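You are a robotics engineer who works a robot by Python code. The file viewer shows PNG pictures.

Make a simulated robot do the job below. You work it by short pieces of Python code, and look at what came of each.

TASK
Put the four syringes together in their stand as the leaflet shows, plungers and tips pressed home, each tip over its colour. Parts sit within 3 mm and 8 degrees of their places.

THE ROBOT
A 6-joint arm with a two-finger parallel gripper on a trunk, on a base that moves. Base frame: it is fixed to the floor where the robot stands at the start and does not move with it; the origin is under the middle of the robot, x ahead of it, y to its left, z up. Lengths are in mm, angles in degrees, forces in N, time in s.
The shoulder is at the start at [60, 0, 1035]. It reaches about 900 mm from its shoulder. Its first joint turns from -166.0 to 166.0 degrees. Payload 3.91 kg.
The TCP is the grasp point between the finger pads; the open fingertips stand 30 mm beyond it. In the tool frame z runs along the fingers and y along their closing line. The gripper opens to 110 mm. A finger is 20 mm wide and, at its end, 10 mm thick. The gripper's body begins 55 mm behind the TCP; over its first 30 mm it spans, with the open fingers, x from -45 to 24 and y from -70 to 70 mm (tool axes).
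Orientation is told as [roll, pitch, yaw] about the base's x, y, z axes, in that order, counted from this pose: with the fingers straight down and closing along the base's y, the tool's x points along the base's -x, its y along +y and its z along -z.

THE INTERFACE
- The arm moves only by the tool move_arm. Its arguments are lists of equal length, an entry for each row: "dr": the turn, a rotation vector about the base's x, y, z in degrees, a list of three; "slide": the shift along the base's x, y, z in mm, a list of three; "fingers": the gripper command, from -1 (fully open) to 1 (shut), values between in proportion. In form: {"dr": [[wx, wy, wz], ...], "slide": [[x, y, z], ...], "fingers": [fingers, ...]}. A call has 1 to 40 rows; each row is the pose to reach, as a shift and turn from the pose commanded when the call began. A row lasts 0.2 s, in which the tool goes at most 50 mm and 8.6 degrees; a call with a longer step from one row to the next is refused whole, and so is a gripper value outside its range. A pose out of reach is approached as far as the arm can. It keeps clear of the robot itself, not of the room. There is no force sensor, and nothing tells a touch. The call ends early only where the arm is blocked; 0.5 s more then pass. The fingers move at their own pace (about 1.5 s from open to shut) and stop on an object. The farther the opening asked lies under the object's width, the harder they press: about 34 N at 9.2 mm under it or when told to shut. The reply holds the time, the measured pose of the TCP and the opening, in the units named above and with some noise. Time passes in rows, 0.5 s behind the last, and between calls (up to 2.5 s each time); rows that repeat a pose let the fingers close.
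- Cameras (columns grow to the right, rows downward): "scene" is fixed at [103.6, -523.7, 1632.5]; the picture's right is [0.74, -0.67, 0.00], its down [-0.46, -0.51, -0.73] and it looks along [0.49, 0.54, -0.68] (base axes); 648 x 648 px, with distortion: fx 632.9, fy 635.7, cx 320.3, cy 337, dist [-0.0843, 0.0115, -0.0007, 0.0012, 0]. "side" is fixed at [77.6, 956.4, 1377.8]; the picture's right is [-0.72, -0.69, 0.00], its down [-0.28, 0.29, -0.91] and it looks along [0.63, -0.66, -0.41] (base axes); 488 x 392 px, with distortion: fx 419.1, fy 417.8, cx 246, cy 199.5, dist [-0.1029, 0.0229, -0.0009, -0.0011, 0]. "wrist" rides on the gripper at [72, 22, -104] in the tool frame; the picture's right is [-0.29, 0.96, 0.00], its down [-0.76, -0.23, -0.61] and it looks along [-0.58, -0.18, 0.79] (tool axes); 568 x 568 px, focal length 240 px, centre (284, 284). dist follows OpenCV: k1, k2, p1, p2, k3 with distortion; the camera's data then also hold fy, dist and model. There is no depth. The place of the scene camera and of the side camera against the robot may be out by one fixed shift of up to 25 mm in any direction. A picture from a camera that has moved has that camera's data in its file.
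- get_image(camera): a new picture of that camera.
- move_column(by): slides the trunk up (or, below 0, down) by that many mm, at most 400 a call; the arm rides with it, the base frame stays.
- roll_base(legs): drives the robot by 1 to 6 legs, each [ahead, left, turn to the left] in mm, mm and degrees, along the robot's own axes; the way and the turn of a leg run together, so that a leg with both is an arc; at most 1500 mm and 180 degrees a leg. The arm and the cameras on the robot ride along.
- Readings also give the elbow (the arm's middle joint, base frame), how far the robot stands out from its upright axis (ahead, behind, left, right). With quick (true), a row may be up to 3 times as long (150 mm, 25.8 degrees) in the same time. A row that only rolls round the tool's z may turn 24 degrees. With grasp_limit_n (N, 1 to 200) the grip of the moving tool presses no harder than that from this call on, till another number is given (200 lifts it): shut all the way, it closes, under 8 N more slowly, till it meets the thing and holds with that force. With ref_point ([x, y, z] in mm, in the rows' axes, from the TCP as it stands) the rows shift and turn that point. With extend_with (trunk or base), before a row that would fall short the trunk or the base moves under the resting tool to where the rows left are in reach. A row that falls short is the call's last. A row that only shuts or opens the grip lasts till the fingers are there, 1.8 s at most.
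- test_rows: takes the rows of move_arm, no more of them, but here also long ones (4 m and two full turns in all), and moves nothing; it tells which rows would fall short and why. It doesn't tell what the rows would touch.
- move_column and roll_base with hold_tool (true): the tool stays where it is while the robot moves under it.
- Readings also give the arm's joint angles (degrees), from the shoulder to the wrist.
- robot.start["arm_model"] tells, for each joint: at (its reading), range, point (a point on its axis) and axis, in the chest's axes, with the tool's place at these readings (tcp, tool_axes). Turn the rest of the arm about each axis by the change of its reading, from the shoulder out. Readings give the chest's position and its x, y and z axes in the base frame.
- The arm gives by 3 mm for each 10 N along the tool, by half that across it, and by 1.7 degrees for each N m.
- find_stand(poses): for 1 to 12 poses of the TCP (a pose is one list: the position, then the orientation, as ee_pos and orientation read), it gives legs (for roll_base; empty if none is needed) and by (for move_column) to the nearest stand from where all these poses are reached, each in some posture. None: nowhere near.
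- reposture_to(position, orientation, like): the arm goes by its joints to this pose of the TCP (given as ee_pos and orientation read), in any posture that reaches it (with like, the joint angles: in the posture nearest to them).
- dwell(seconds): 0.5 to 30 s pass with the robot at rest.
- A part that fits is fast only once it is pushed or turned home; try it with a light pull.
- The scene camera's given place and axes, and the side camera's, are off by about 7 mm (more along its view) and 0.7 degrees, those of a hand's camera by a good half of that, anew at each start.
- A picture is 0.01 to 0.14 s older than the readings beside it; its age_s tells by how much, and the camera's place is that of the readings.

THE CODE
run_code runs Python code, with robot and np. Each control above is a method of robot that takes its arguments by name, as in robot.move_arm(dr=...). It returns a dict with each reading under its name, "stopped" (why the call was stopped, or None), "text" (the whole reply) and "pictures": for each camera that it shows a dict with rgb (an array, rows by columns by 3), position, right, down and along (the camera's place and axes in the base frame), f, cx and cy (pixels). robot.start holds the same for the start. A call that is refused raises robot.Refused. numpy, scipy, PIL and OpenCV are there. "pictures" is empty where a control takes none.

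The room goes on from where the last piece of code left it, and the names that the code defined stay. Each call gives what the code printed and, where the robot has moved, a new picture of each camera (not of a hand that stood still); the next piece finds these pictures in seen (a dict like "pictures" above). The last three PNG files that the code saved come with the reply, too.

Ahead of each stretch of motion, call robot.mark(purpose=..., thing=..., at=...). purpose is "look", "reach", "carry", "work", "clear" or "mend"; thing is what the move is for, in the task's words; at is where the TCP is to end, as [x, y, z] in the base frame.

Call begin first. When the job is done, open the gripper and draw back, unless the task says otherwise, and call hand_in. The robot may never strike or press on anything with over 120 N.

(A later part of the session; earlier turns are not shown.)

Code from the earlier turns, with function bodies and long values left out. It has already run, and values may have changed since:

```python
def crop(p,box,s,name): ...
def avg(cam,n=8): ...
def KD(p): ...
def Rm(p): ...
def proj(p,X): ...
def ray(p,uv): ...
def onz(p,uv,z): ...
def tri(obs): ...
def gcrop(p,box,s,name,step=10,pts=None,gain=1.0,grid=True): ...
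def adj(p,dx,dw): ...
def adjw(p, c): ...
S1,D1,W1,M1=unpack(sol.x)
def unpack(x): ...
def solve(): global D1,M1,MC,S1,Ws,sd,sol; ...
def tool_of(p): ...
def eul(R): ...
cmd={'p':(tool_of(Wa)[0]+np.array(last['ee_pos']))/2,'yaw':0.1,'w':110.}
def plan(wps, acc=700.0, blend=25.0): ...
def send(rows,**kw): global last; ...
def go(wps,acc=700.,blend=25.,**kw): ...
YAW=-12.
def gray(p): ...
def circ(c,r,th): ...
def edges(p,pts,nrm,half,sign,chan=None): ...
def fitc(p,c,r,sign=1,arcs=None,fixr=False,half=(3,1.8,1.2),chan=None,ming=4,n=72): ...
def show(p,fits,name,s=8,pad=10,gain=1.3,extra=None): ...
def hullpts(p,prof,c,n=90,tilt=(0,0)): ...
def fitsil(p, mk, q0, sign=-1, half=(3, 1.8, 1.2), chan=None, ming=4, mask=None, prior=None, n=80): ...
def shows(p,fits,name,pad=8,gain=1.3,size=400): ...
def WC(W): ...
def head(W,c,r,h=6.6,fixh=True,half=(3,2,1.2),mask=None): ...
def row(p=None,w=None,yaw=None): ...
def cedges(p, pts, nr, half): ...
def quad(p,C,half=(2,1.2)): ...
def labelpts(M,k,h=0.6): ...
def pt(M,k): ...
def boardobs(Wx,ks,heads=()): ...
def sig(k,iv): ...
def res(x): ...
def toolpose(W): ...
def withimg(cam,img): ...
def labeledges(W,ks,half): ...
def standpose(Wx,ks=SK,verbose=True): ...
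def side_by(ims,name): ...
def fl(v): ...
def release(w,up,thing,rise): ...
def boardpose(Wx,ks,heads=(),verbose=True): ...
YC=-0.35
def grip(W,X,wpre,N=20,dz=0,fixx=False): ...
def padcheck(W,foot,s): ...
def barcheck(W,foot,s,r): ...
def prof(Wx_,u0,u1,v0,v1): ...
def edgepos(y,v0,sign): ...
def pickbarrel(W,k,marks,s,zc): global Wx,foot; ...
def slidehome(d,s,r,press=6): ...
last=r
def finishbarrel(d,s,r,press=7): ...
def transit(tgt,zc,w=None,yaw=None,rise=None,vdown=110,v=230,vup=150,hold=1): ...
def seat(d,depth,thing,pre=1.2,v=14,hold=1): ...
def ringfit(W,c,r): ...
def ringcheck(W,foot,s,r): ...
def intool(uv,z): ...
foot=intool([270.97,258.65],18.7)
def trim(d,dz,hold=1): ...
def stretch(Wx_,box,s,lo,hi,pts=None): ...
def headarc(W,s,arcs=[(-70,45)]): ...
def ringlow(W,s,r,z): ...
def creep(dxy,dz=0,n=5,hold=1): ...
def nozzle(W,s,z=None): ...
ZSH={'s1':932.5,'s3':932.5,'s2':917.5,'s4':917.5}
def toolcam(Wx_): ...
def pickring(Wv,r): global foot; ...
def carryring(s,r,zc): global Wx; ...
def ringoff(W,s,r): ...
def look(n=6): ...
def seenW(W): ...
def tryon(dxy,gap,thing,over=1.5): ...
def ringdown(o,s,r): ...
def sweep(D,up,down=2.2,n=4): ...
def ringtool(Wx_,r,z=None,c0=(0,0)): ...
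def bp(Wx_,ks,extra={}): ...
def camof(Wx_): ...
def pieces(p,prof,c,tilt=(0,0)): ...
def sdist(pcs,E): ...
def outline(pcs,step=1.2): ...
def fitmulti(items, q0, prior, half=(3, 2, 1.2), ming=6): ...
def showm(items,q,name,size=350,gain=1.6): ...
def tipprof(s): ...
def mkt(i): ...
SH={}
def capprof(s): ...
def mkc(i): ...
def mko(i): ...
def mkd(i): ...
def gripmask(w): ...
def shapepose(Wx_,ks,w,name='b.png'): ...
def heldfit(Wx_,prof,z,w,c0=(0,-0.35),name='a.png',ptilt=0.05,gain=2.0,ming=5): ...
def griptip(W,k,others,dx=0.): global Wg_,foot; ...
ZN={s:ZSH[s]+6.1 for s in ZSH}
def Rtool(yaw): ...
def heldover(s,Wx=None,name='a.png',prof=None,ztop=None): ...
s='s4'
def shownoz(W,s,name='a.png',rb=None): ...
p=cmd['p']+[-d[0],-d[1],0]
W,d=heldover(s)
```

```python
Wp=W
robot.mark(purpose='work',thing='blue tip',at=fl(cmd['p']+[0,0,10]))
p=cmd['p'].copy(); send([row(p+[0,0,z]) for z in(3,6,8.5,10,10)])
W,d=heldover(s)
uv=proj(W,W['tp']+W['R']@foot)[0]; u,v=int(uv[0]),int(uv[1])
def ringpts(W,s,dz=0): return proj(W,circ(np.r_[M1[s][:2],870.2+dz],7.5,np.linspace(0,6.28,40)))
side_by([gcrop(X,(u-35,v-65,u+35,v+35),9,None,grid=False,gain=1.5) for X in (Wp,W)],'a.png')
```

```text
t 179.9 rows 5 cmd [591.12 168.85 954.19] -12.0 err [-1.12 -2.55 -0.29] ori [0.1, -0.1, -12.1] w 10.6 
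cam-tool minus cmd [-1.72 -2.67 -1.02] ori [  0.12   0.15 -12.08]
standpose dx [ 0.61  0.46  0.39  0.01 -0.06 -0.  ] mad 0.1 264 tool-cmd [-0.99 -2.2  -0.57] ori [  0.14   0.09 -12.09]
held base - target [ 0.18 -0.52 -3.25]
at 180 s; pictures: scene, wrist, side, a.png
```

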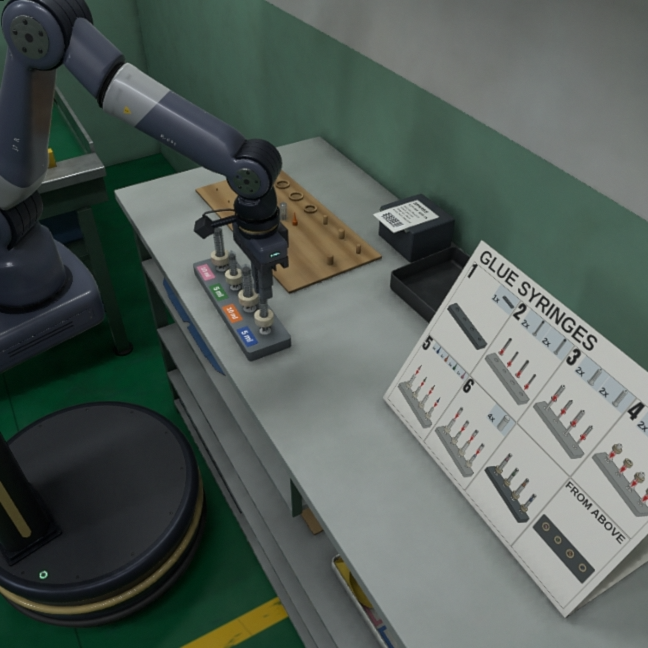

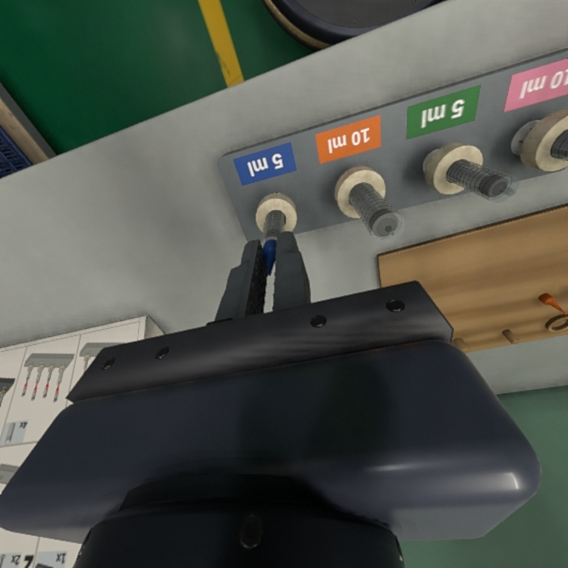

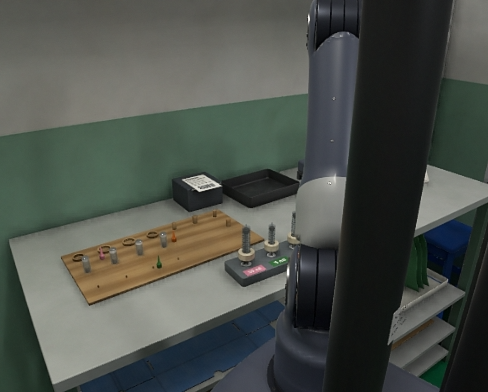

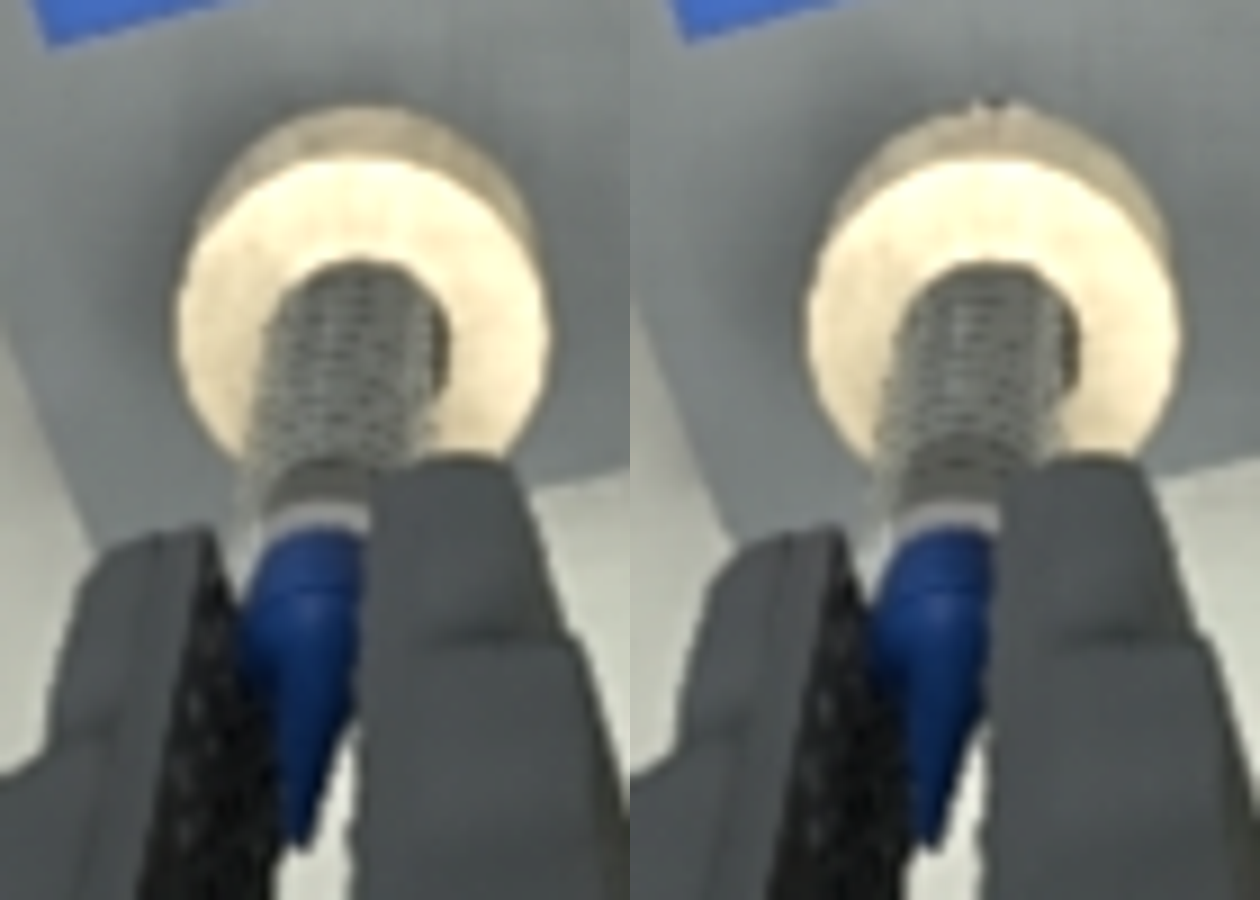

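```python
robot.mark(purpose='work',thing='blue tip',at=fl(cmd['p']+[0,0,-12.5]))
p=cmd['p'].copy(); send([row(p-[0,0,z]) for z in(3,6.5,10,12.5,12.5)])
W,d=heldover(s)
side_by([gcrop(X,(u-35,v-65,u+35,v+35),9,None,grid=False,gain=1.5) for X in (Wp,W)],'a.png')
```

```text
t 181.0 rows 5 cmd [591.12 168.85 941.69] -12.0 err [-0.72 -2.75  8.31] ori [-0.3, -0.2, -12.1] w 10.6 
cam-tool minus cmd [-1.07 -2.42  7.64] ori [ -0.14  -0.06 -12.1 ]
standpose dx [ 0.5   0.72  0.18  0.02 -0.04  0.01] mad 0.1 259 tool-cmd [-0.47 -1.65  7.85] ori [ -0.11  -0.1  -12.08]
held base - target [ 0.78 -0.14 -7.33]
at 181 s; pictures: scene, wrist, side, a.png
```

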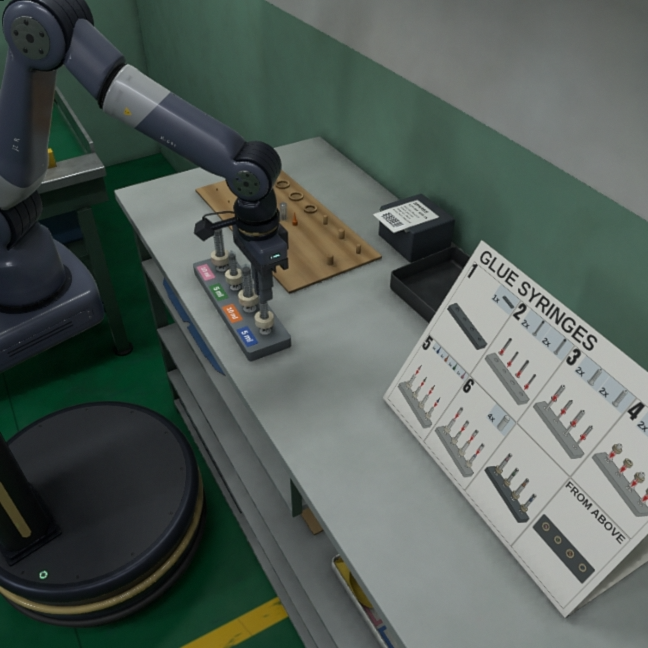

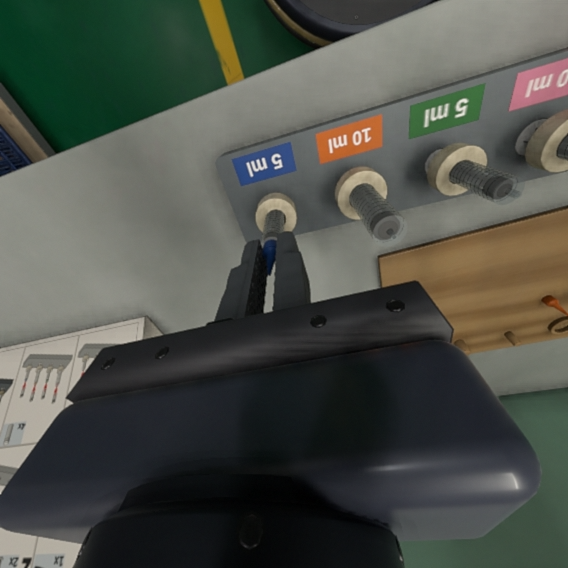

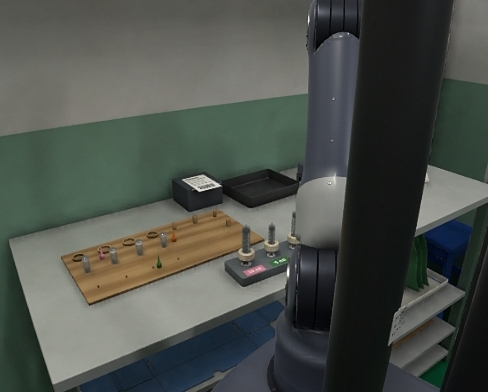

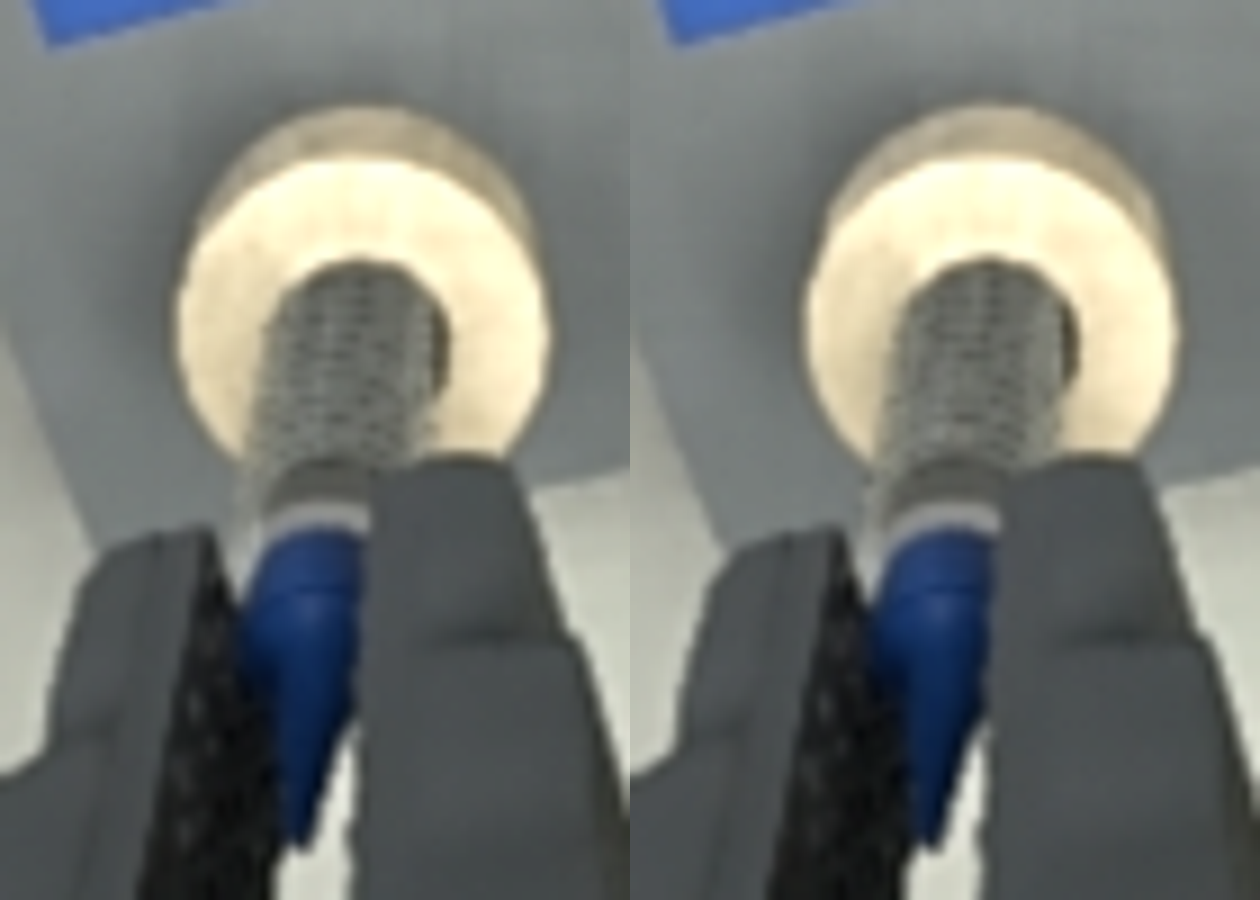

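```python
DTIP=-7.25
release(25,7.2,'blue tip',40)
k='to'; tgt=np.r_[SH[k][1][:2],858.0]-np.array([-1.0,-1.7,0])-Rtool(-42)@np.array([0,YC,0])
robot.mark(purpose='reach',thing='orange tip',at=fl(tgt))
transit(tgt,(992,912),w=25,yaw=-42,vdown=80,hold=2)
Wx=look(8); W=shapepose(Wx,['to','tg','tp','c1','c2','c3','c4','d1','d2','d3','d4'],last['gripper_width'])
print(W['R'].T@(SH[k][1]-W['tp']))
```

```text
t 181.7 rows 2 cmd [591.12 168.85 948.89] -12.0 err [ 0.28 -2.65 -0.69] ori [0.0, 0.2, -12.2] w 24.8 
t 184.8 rows 15 cmd [863.54 408.16 858.  ] -42.0 err [-2.54 -1.16 -0.5 ] ori [-0.1, 0.0, -41.9] w 24.8 
cam-tool minus cmd [-3.22 -1.3   0.6 ] ori [ -0.02   0.17 -41.81]
shapepose ['to', 'c3', 'c4', 'd4'] dx [ 1.27  0.29 -1.27 -0.11 -0.09 -0.05] sd [0.13 0.14 0.07] tool-cmd [-1.84 -1.26 -0.48] ori [ -0.04   0.03 -41.86]
[-0.94 -0.09 32.65]
at 185 s; pictures: scene, wrist, side, b.png
```

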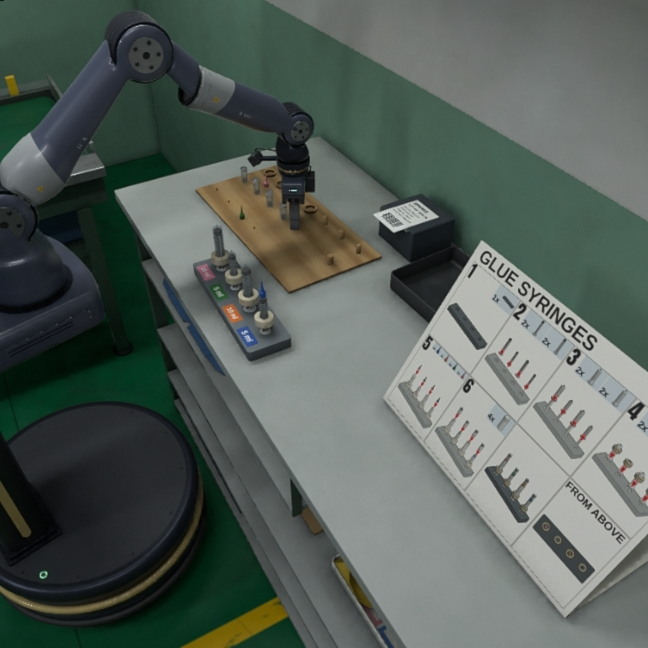

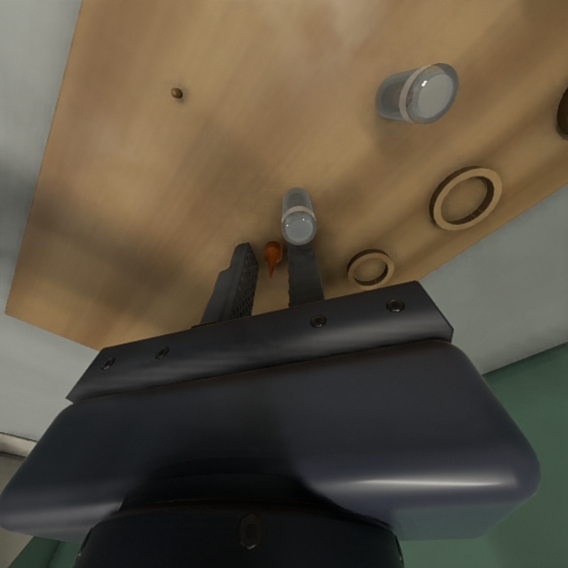

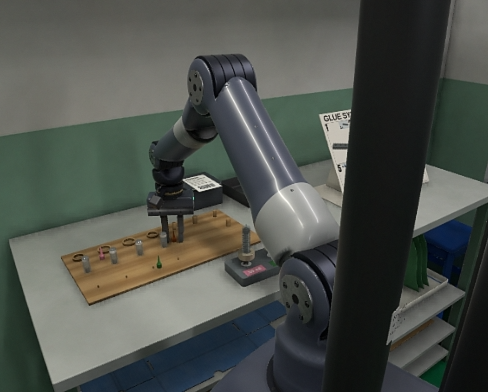

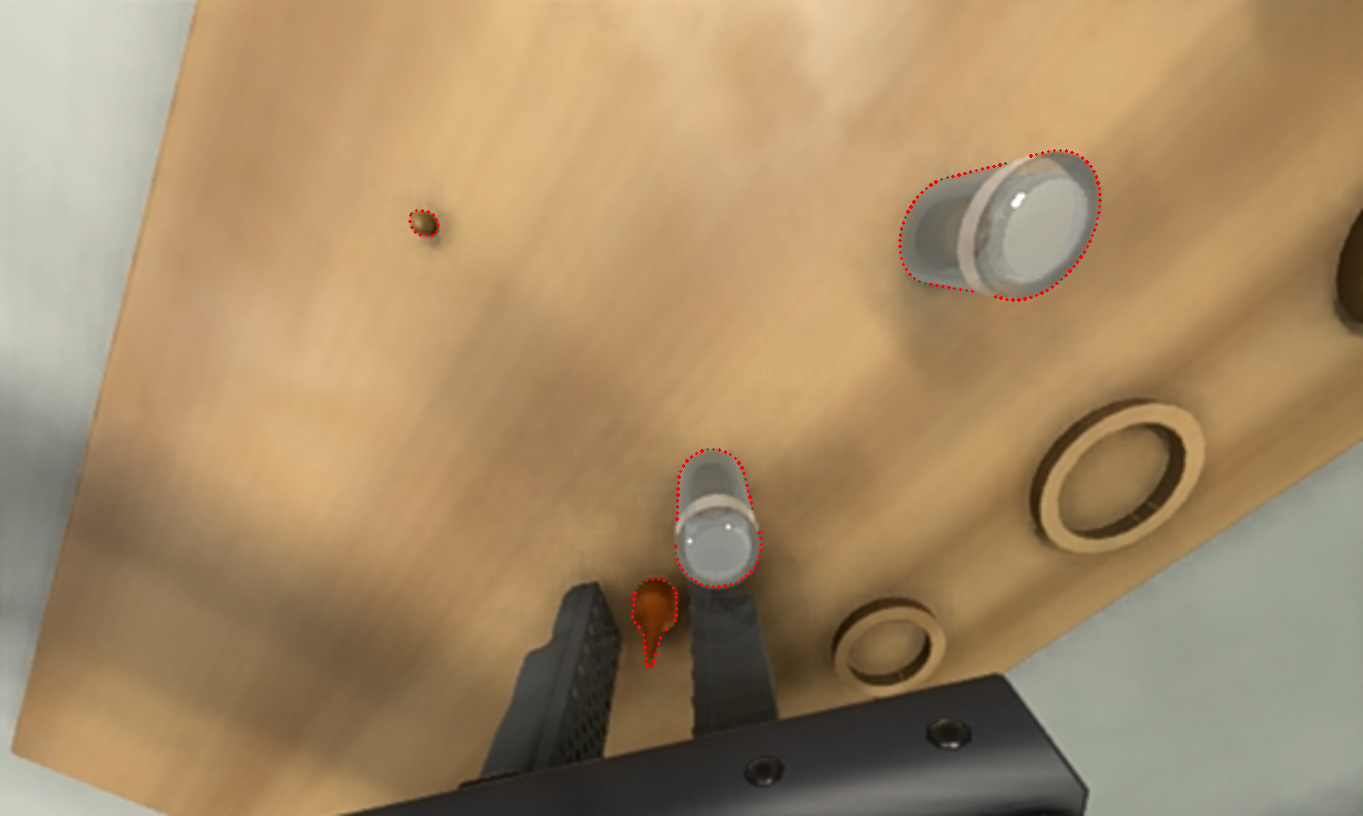

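```python
robot.mark(purpose='reach',thing='orange tip',at=fl(cmd['p']))
W=griptip(W,'to',['c3','c4','d4'])
print(foot)
```

```text
t 185.9 rows 3 cmd [864.41 407.72 857.25] -42.0 err [-1.71 -2.02  0.95] ori [0.0, 0.3, -41.8] w 11.3 
cam-tool minus cmd [-1.15 -1.06 -0.03] ori [  0.11   0.35 -41.79]
shapepose ['c3', 'c4', 'd4'] dx [ 0.24 -0.44  0.19 -0.06 -0.12 -0.02] sd [0.15 0.14 0.07] tool-cmd [-0.72 -1.64  0.31] ori [  0.14   0.22 -41.81]
where it stood, in tool [ 0.98 -0.92 32.69]
held: base [ 0.43 -0.37] lean deg [ 0.23 -1.06] mad 0.19 [47]
[ 0.43 -0.37 32.69]
at 186 s; pictures: scene, wrist, side, b.png, a.png
```

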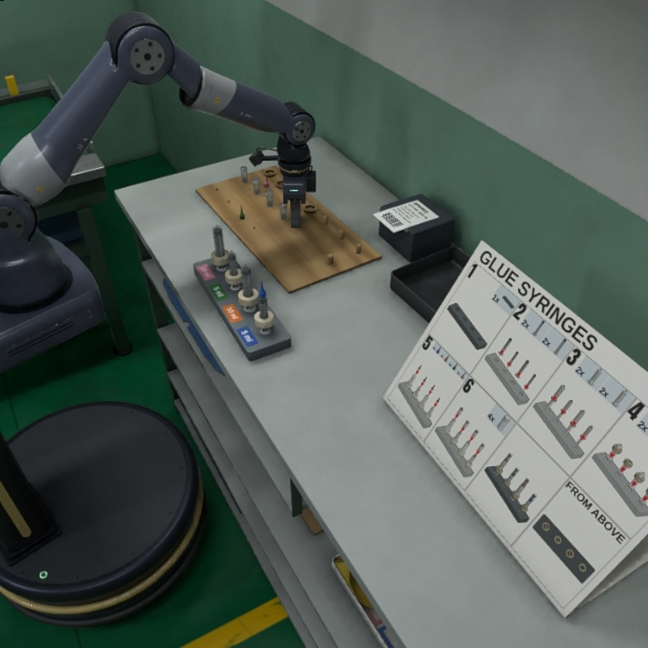

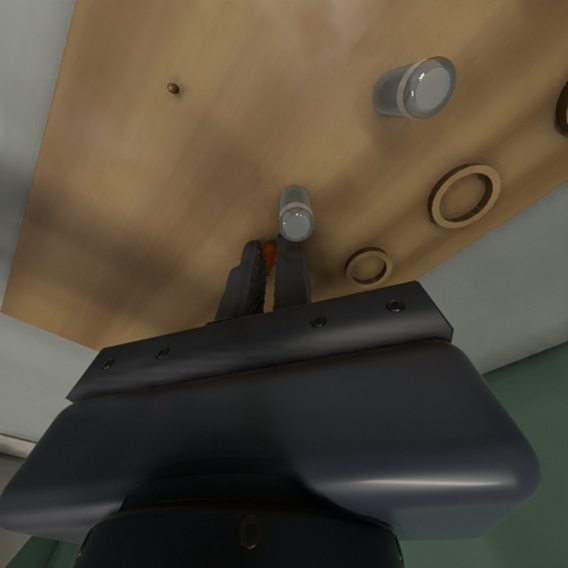

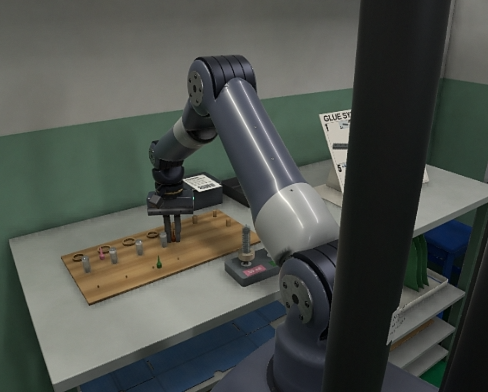

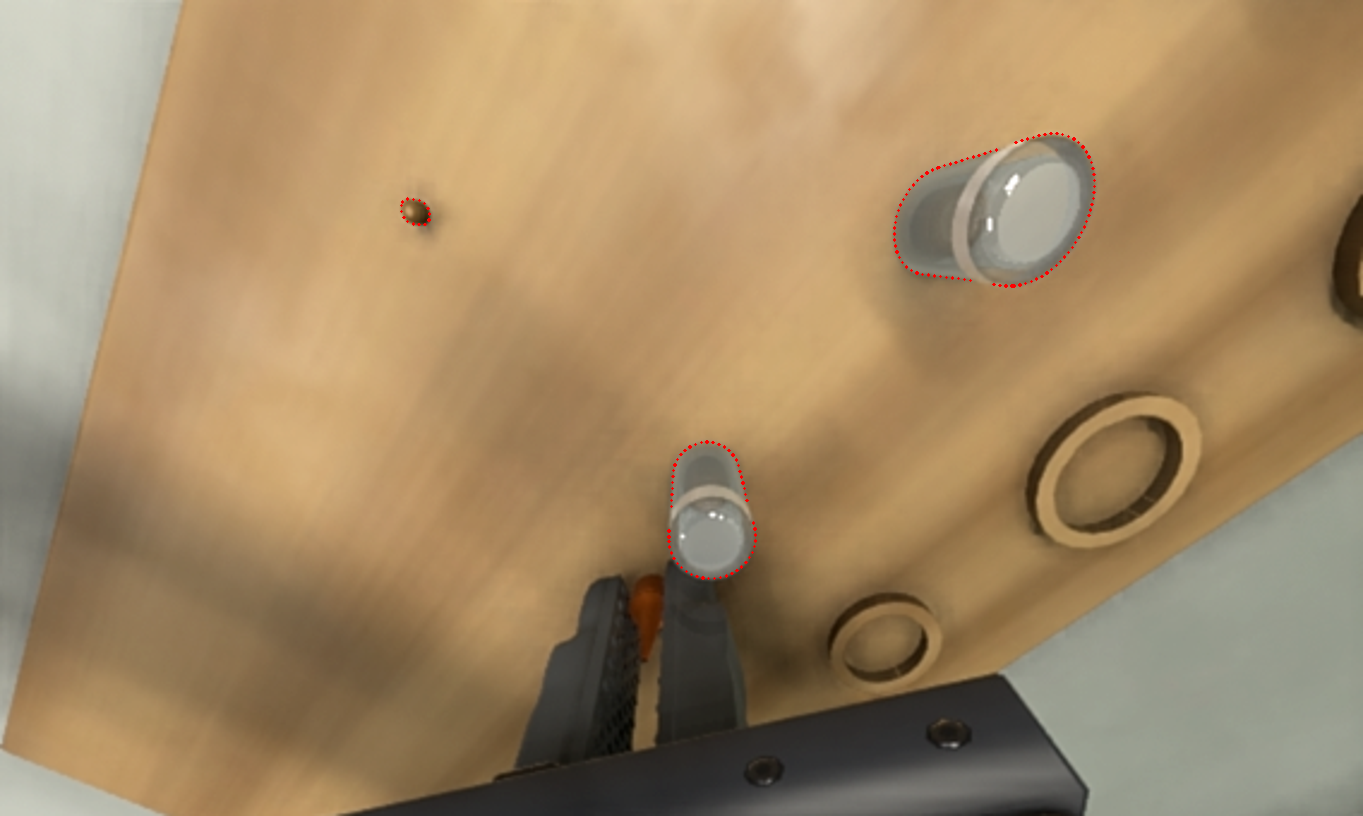

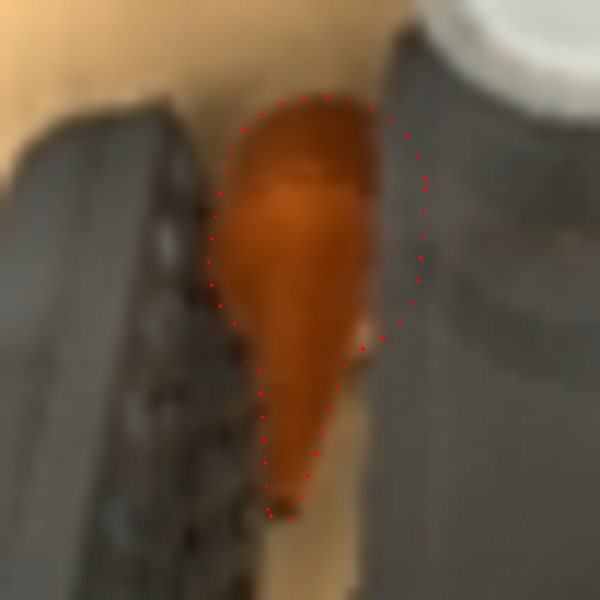

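```python
s='s3'
tgt=np.r_[M1[s][:2],ZN[s]+2.5]-Rtool(YAW)@foot-np.array([-1.1,-1.9,0])
robot.mark(purpose='carry',thing='orange tip',at=fl(tgt))
transit(tgt,(945,tgt[2]+28),yaw=YAW,rise=(8,70),vdown=70,hold=2)
Wx=look(8); foot,lean=heldfit(Wx,SH['to'][0],foot[2],last['gripper_width'],c0=foot[:2],name='b.png')
W,d=heldover(s,Wx); shownoz(W,s)
```

```text
t 188.8 rows 14 cmd [608.42 237.08 973.79] -12.0 err [-1.22 -0.08 -1.99] ori [-0.1, -0.1, -12.3] w 11.3 
cam-tool minus cmd [-1.55 -1.64 -1.68] ori [  0.11   0.05 -12.25]
held: base [ 0.18 -0.44] lean deg [ 0.79 -0.93] mad 0.11 [46]
standpose dx [ 0.17  0.66 -0.03  0.01 -0.01  0.03] mad 0.1 288 tool-cmd [-1.34 -0.93 -1.71] ori [  0.12   0.04 -12.22]
held base - target [-0.02  0.93  0.79]
at 189 s; pictures: scene, wrist, side, b.png, a.png
```

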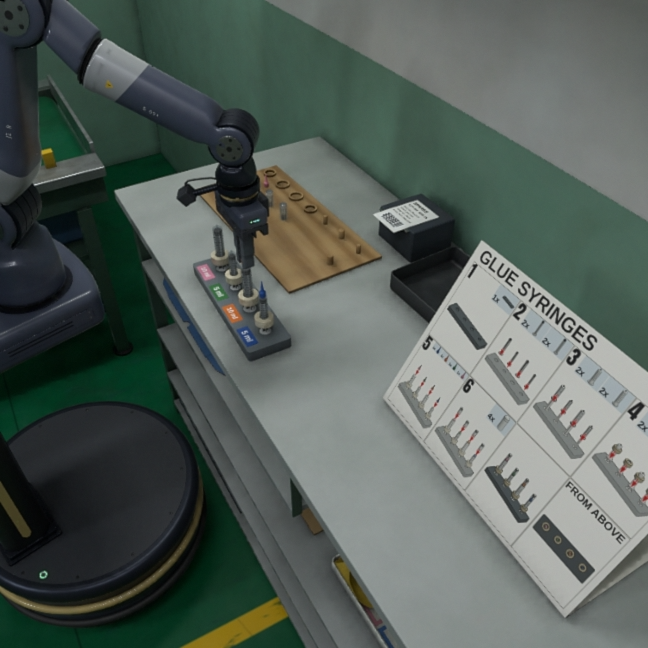

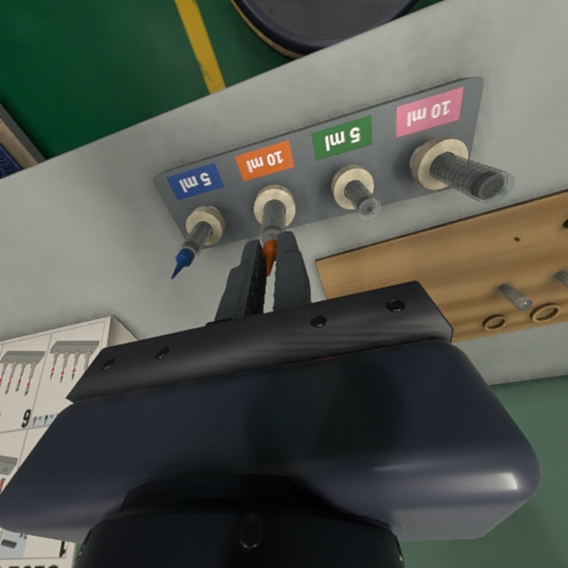

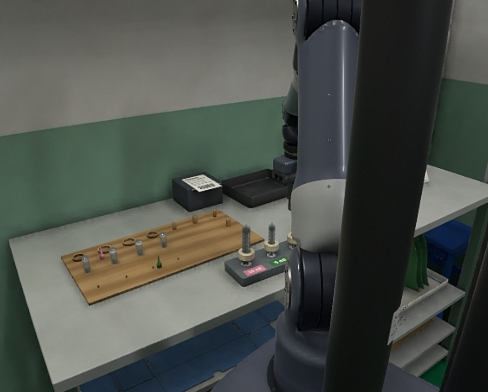

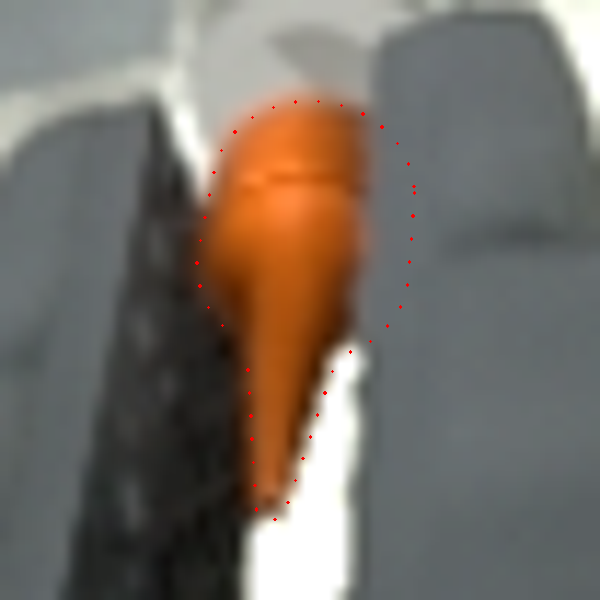

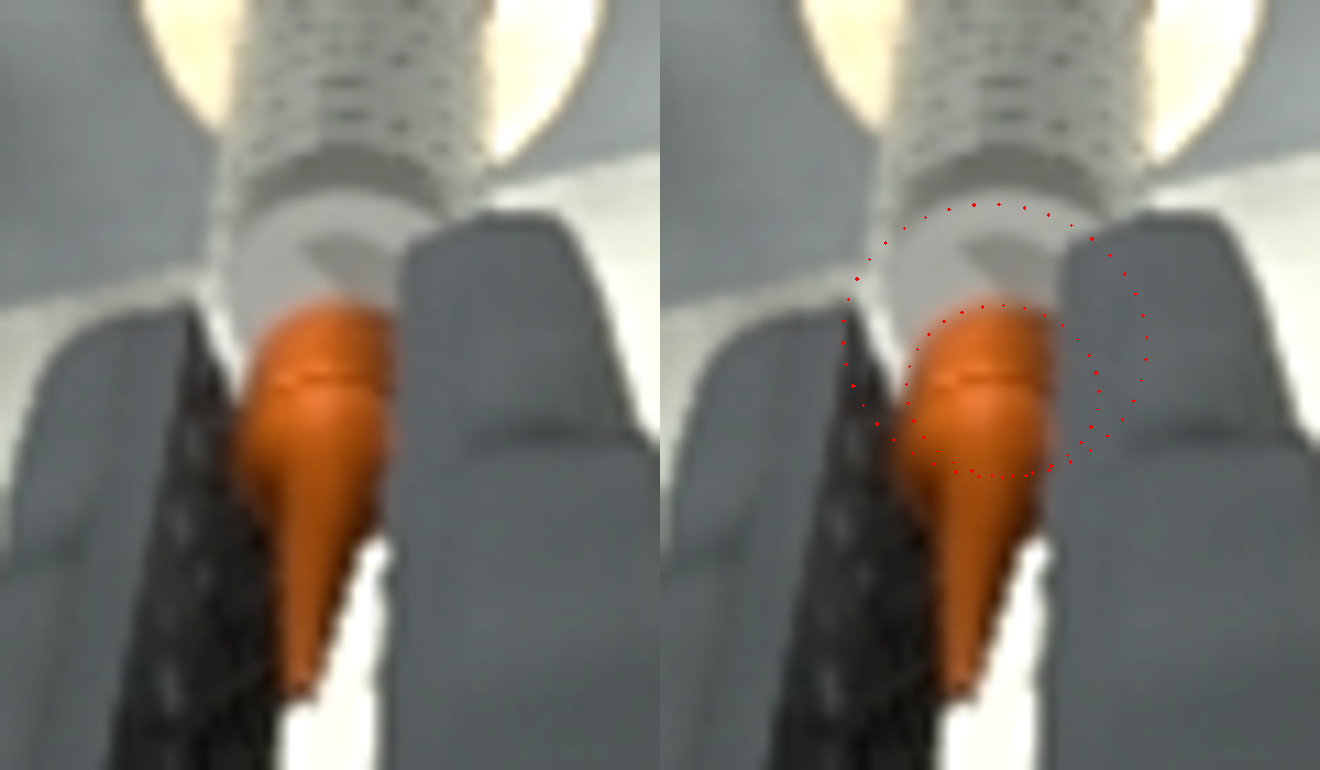

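```python
p=cmd['p']+[0,-0.6,0]
robot.mark(purpose='work',thing='orange tip',at=fl(p-[0,0,5.5]))
send([row(p-[0,0,z]) for z in(0.1,1.0,2.4,4.0,5.5,5.5)])
W,d=heldover(s); shownoz(W,s)
```

```text
t 190.1 rows 6 cmd [608.42 236.48 968.29] -12.0 err [-1.42 -1.18  0.81] ori [0.1, 0.0, -12.3] w 11.2 
cam-tool minus cmd [-1.26 -1.68  1.19] ori [  0.24   0.19 -12.26]
standpose dx [ 0.37  0.12 -0.45 -0.02 -0.03  0.01] mad 0.1 288 tool-cmd [-0.83 -1.59  0.78] ori [  0.22   0.16 -12.24]
held base - target [ 0.44 -0.26 -2.22]
at 190 s; pictures: scene, wrist, side, a.png
```

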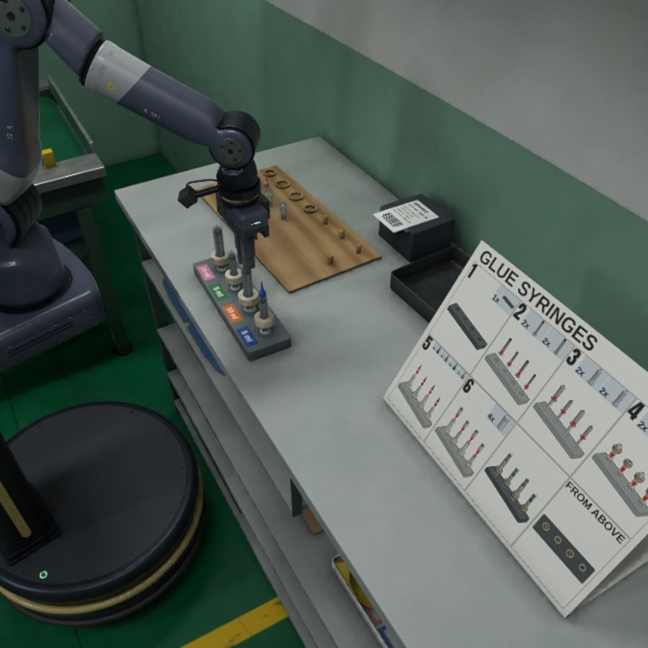

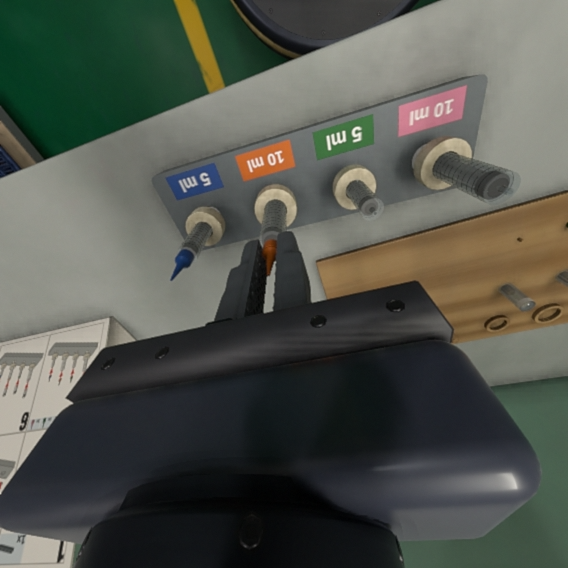

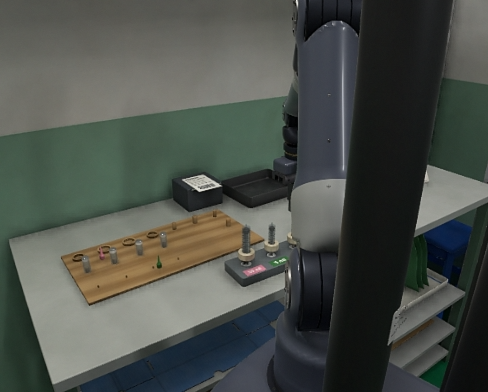

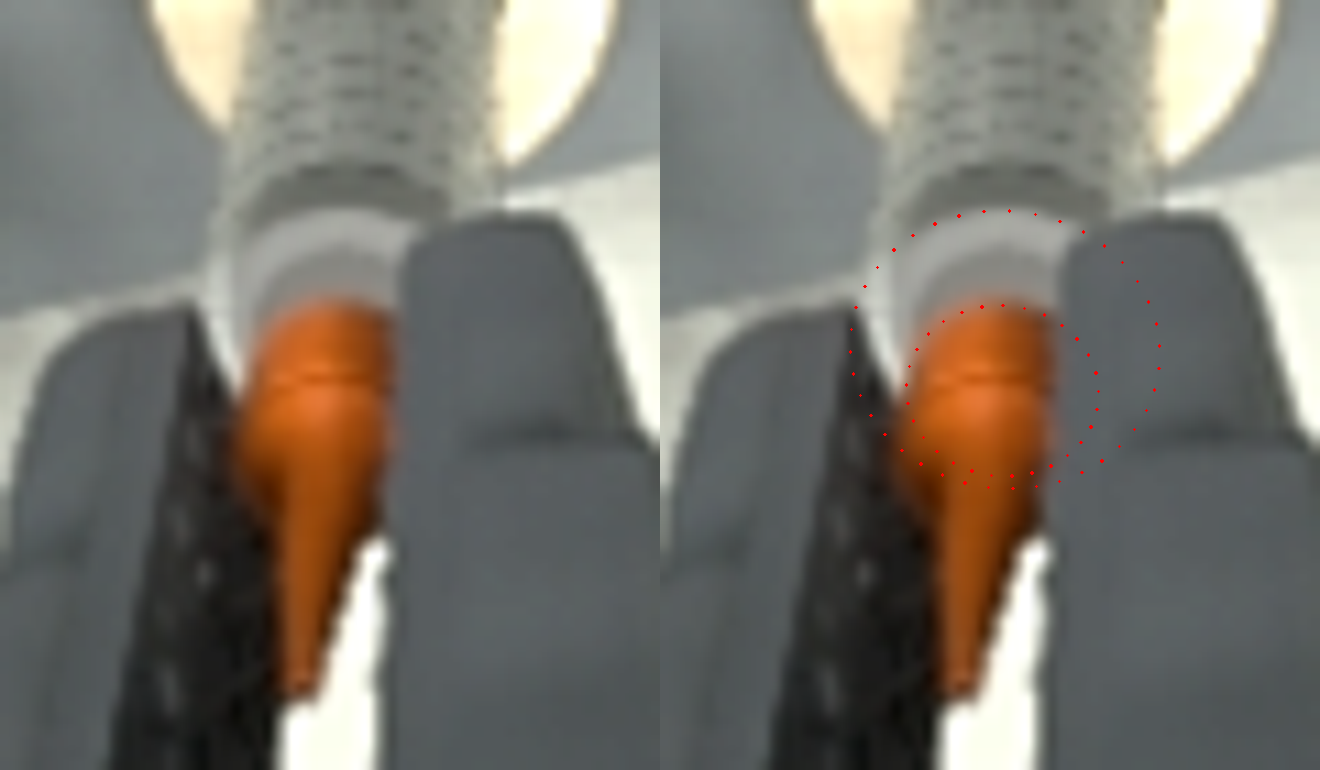

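```python
p=cmd['p']+[-0.4,0.2,0]
robot.mark(purpose='work',thing='orange tip',at=fl(p-[0,0,4.5]))
send([row(p-[0,0,z]) for z in(0.1,1.2,2.8,4.5,4.5)])
W,d=heldover(s); shownoz(W,s)
```

```text
t 191.5 rows 5 cmd [608.02 236.68 963.79] -12.0 err [ 0.08 -1.88  2.11] ori [0.1, 0.0, -12.3] w 11.2 
cam-tool minus cmd [-1.2  -0.78  1.2 ] ori [  0.06   0.23 -12.27]
standpose dx [ 0.76 -0.65  0.83 -0.03 -0.12  0.  ] mad 0.1 288 tool-cmd [-0.22 -1.49  2.18] ori [  0.06   0.11 -12.27]
held base - target [ 0.66 -0.06 -5.32]
at 191 s; pictures: scene, wrist, side, a.png
```

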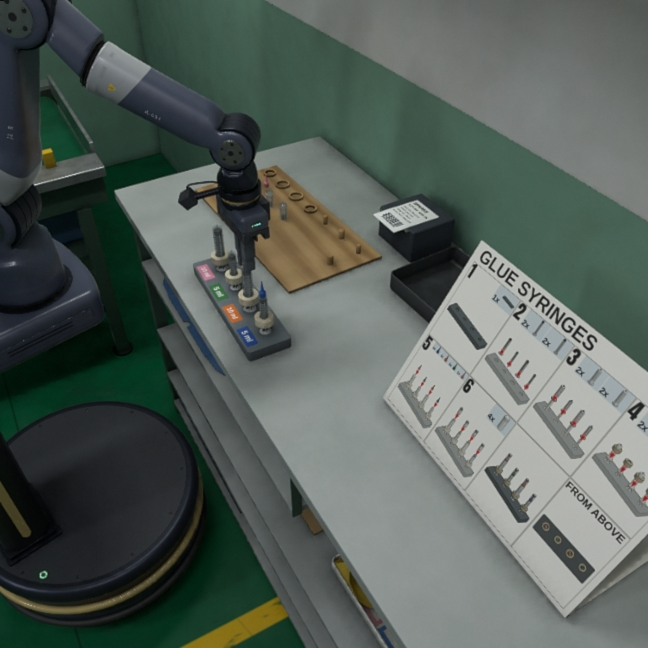

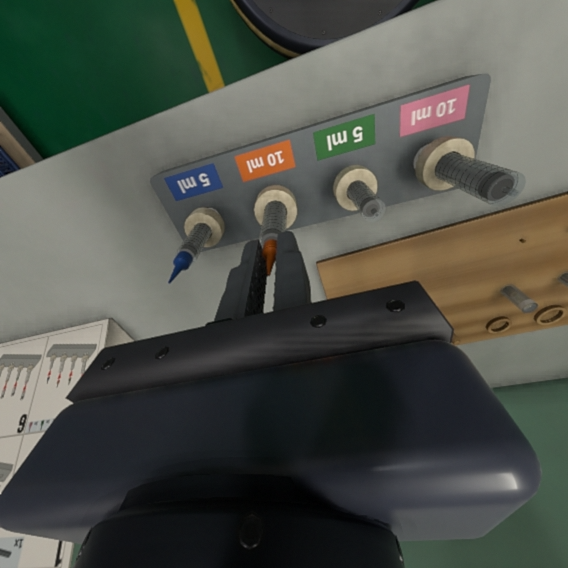

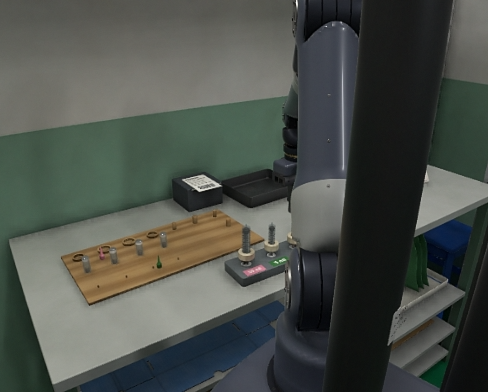

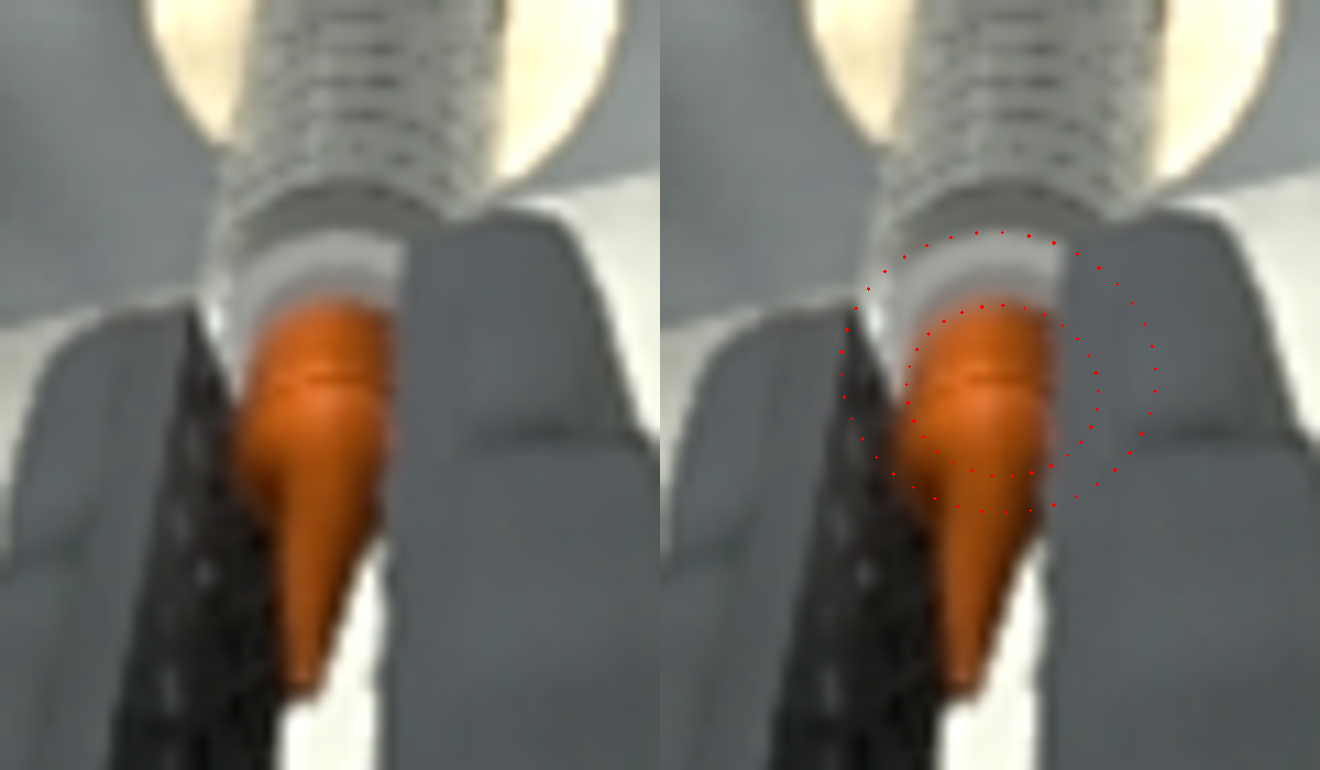

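```python
def pressandpull(s,thing,depth,lift=3.5):
    global Wp,W,d,dp,defl
    p=cmd['p'].copy(); robot.mark(purpose='work',thing=thing,at=fl(p-[0,0,depth]))
    n=int(np.ceil(depth/2.4)); send([row(p-[0,0,depth*(i+1)/n]) for i in range(n)]+[row(p-[0,0,depth])])
    Wp,dp=heldover(s); defl=Wp['tp'][2]-cmd['p'][2]
    if dp[2]>DTIP+1.0: print('not yet home'); shownoz(Wp,s); return
    p=cmd['p'].copy(); up=defl+lift; robot.mark(purpose='work',thing=thing,at=fl(p+[0,0,up]))
    send([row(p+[0,0,up*a]) for a in(.35,.7,1,1)])
    W,d=heldover(s)
    uv=proj(W,W['tp']+W['R']@foot)[0]; u,v=int(uv[0]),int(uv[1])
    side_by([gcrop(X,(u-35,v-70,u+35,v+35),9,None,grid=False,gain=1.5) for X in (Wp,W)],'a.png')
pressandpull('s3','orange tip',7.2,lift=4)
```

```text
t 192.3 rows 4 cmd [608.02 236.68 956.59] -12.0 err [-1.82 -1.38  8.31] ori [-0.1, -0.3, -12.2] w 11.2 
cam-tool minus cmd [-1.1  -3.38  7.54] ori [ -0.11  -0.07 -12.34]
standpose dx [ 0.53  1.2   0.44  0.12 -0.07  0.09] mad 0.1 288 tool-cmd [-0.37 -1.86  7.95] ori [  0.02  -0.11 -12.25]
held base - target [ 0.62 -0.48 -6.75]
t 193.2 rows 4 cmd [608.02 236.68 968.54] -12.0 err [-0.62 -2.08 -0.04] ori [0.1, 0.1, -12.3] w 11.2 
cam-tool minus cmd [-1.75 -2.2   1.18] ori [  0.24   0.07 -12.25]
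standpose dx [ 0.64 -0.05 -1.14 -0.02 -0.05 -0.01] mad 0.1 288 tool-cmd [-1.02 -2.3   0.12] ori [  0.23   0.02 -12.26]
held base - target [-0.08 -0.78 -2.63]
at 193 s; pictures: scene, wrist, side, a.png
```

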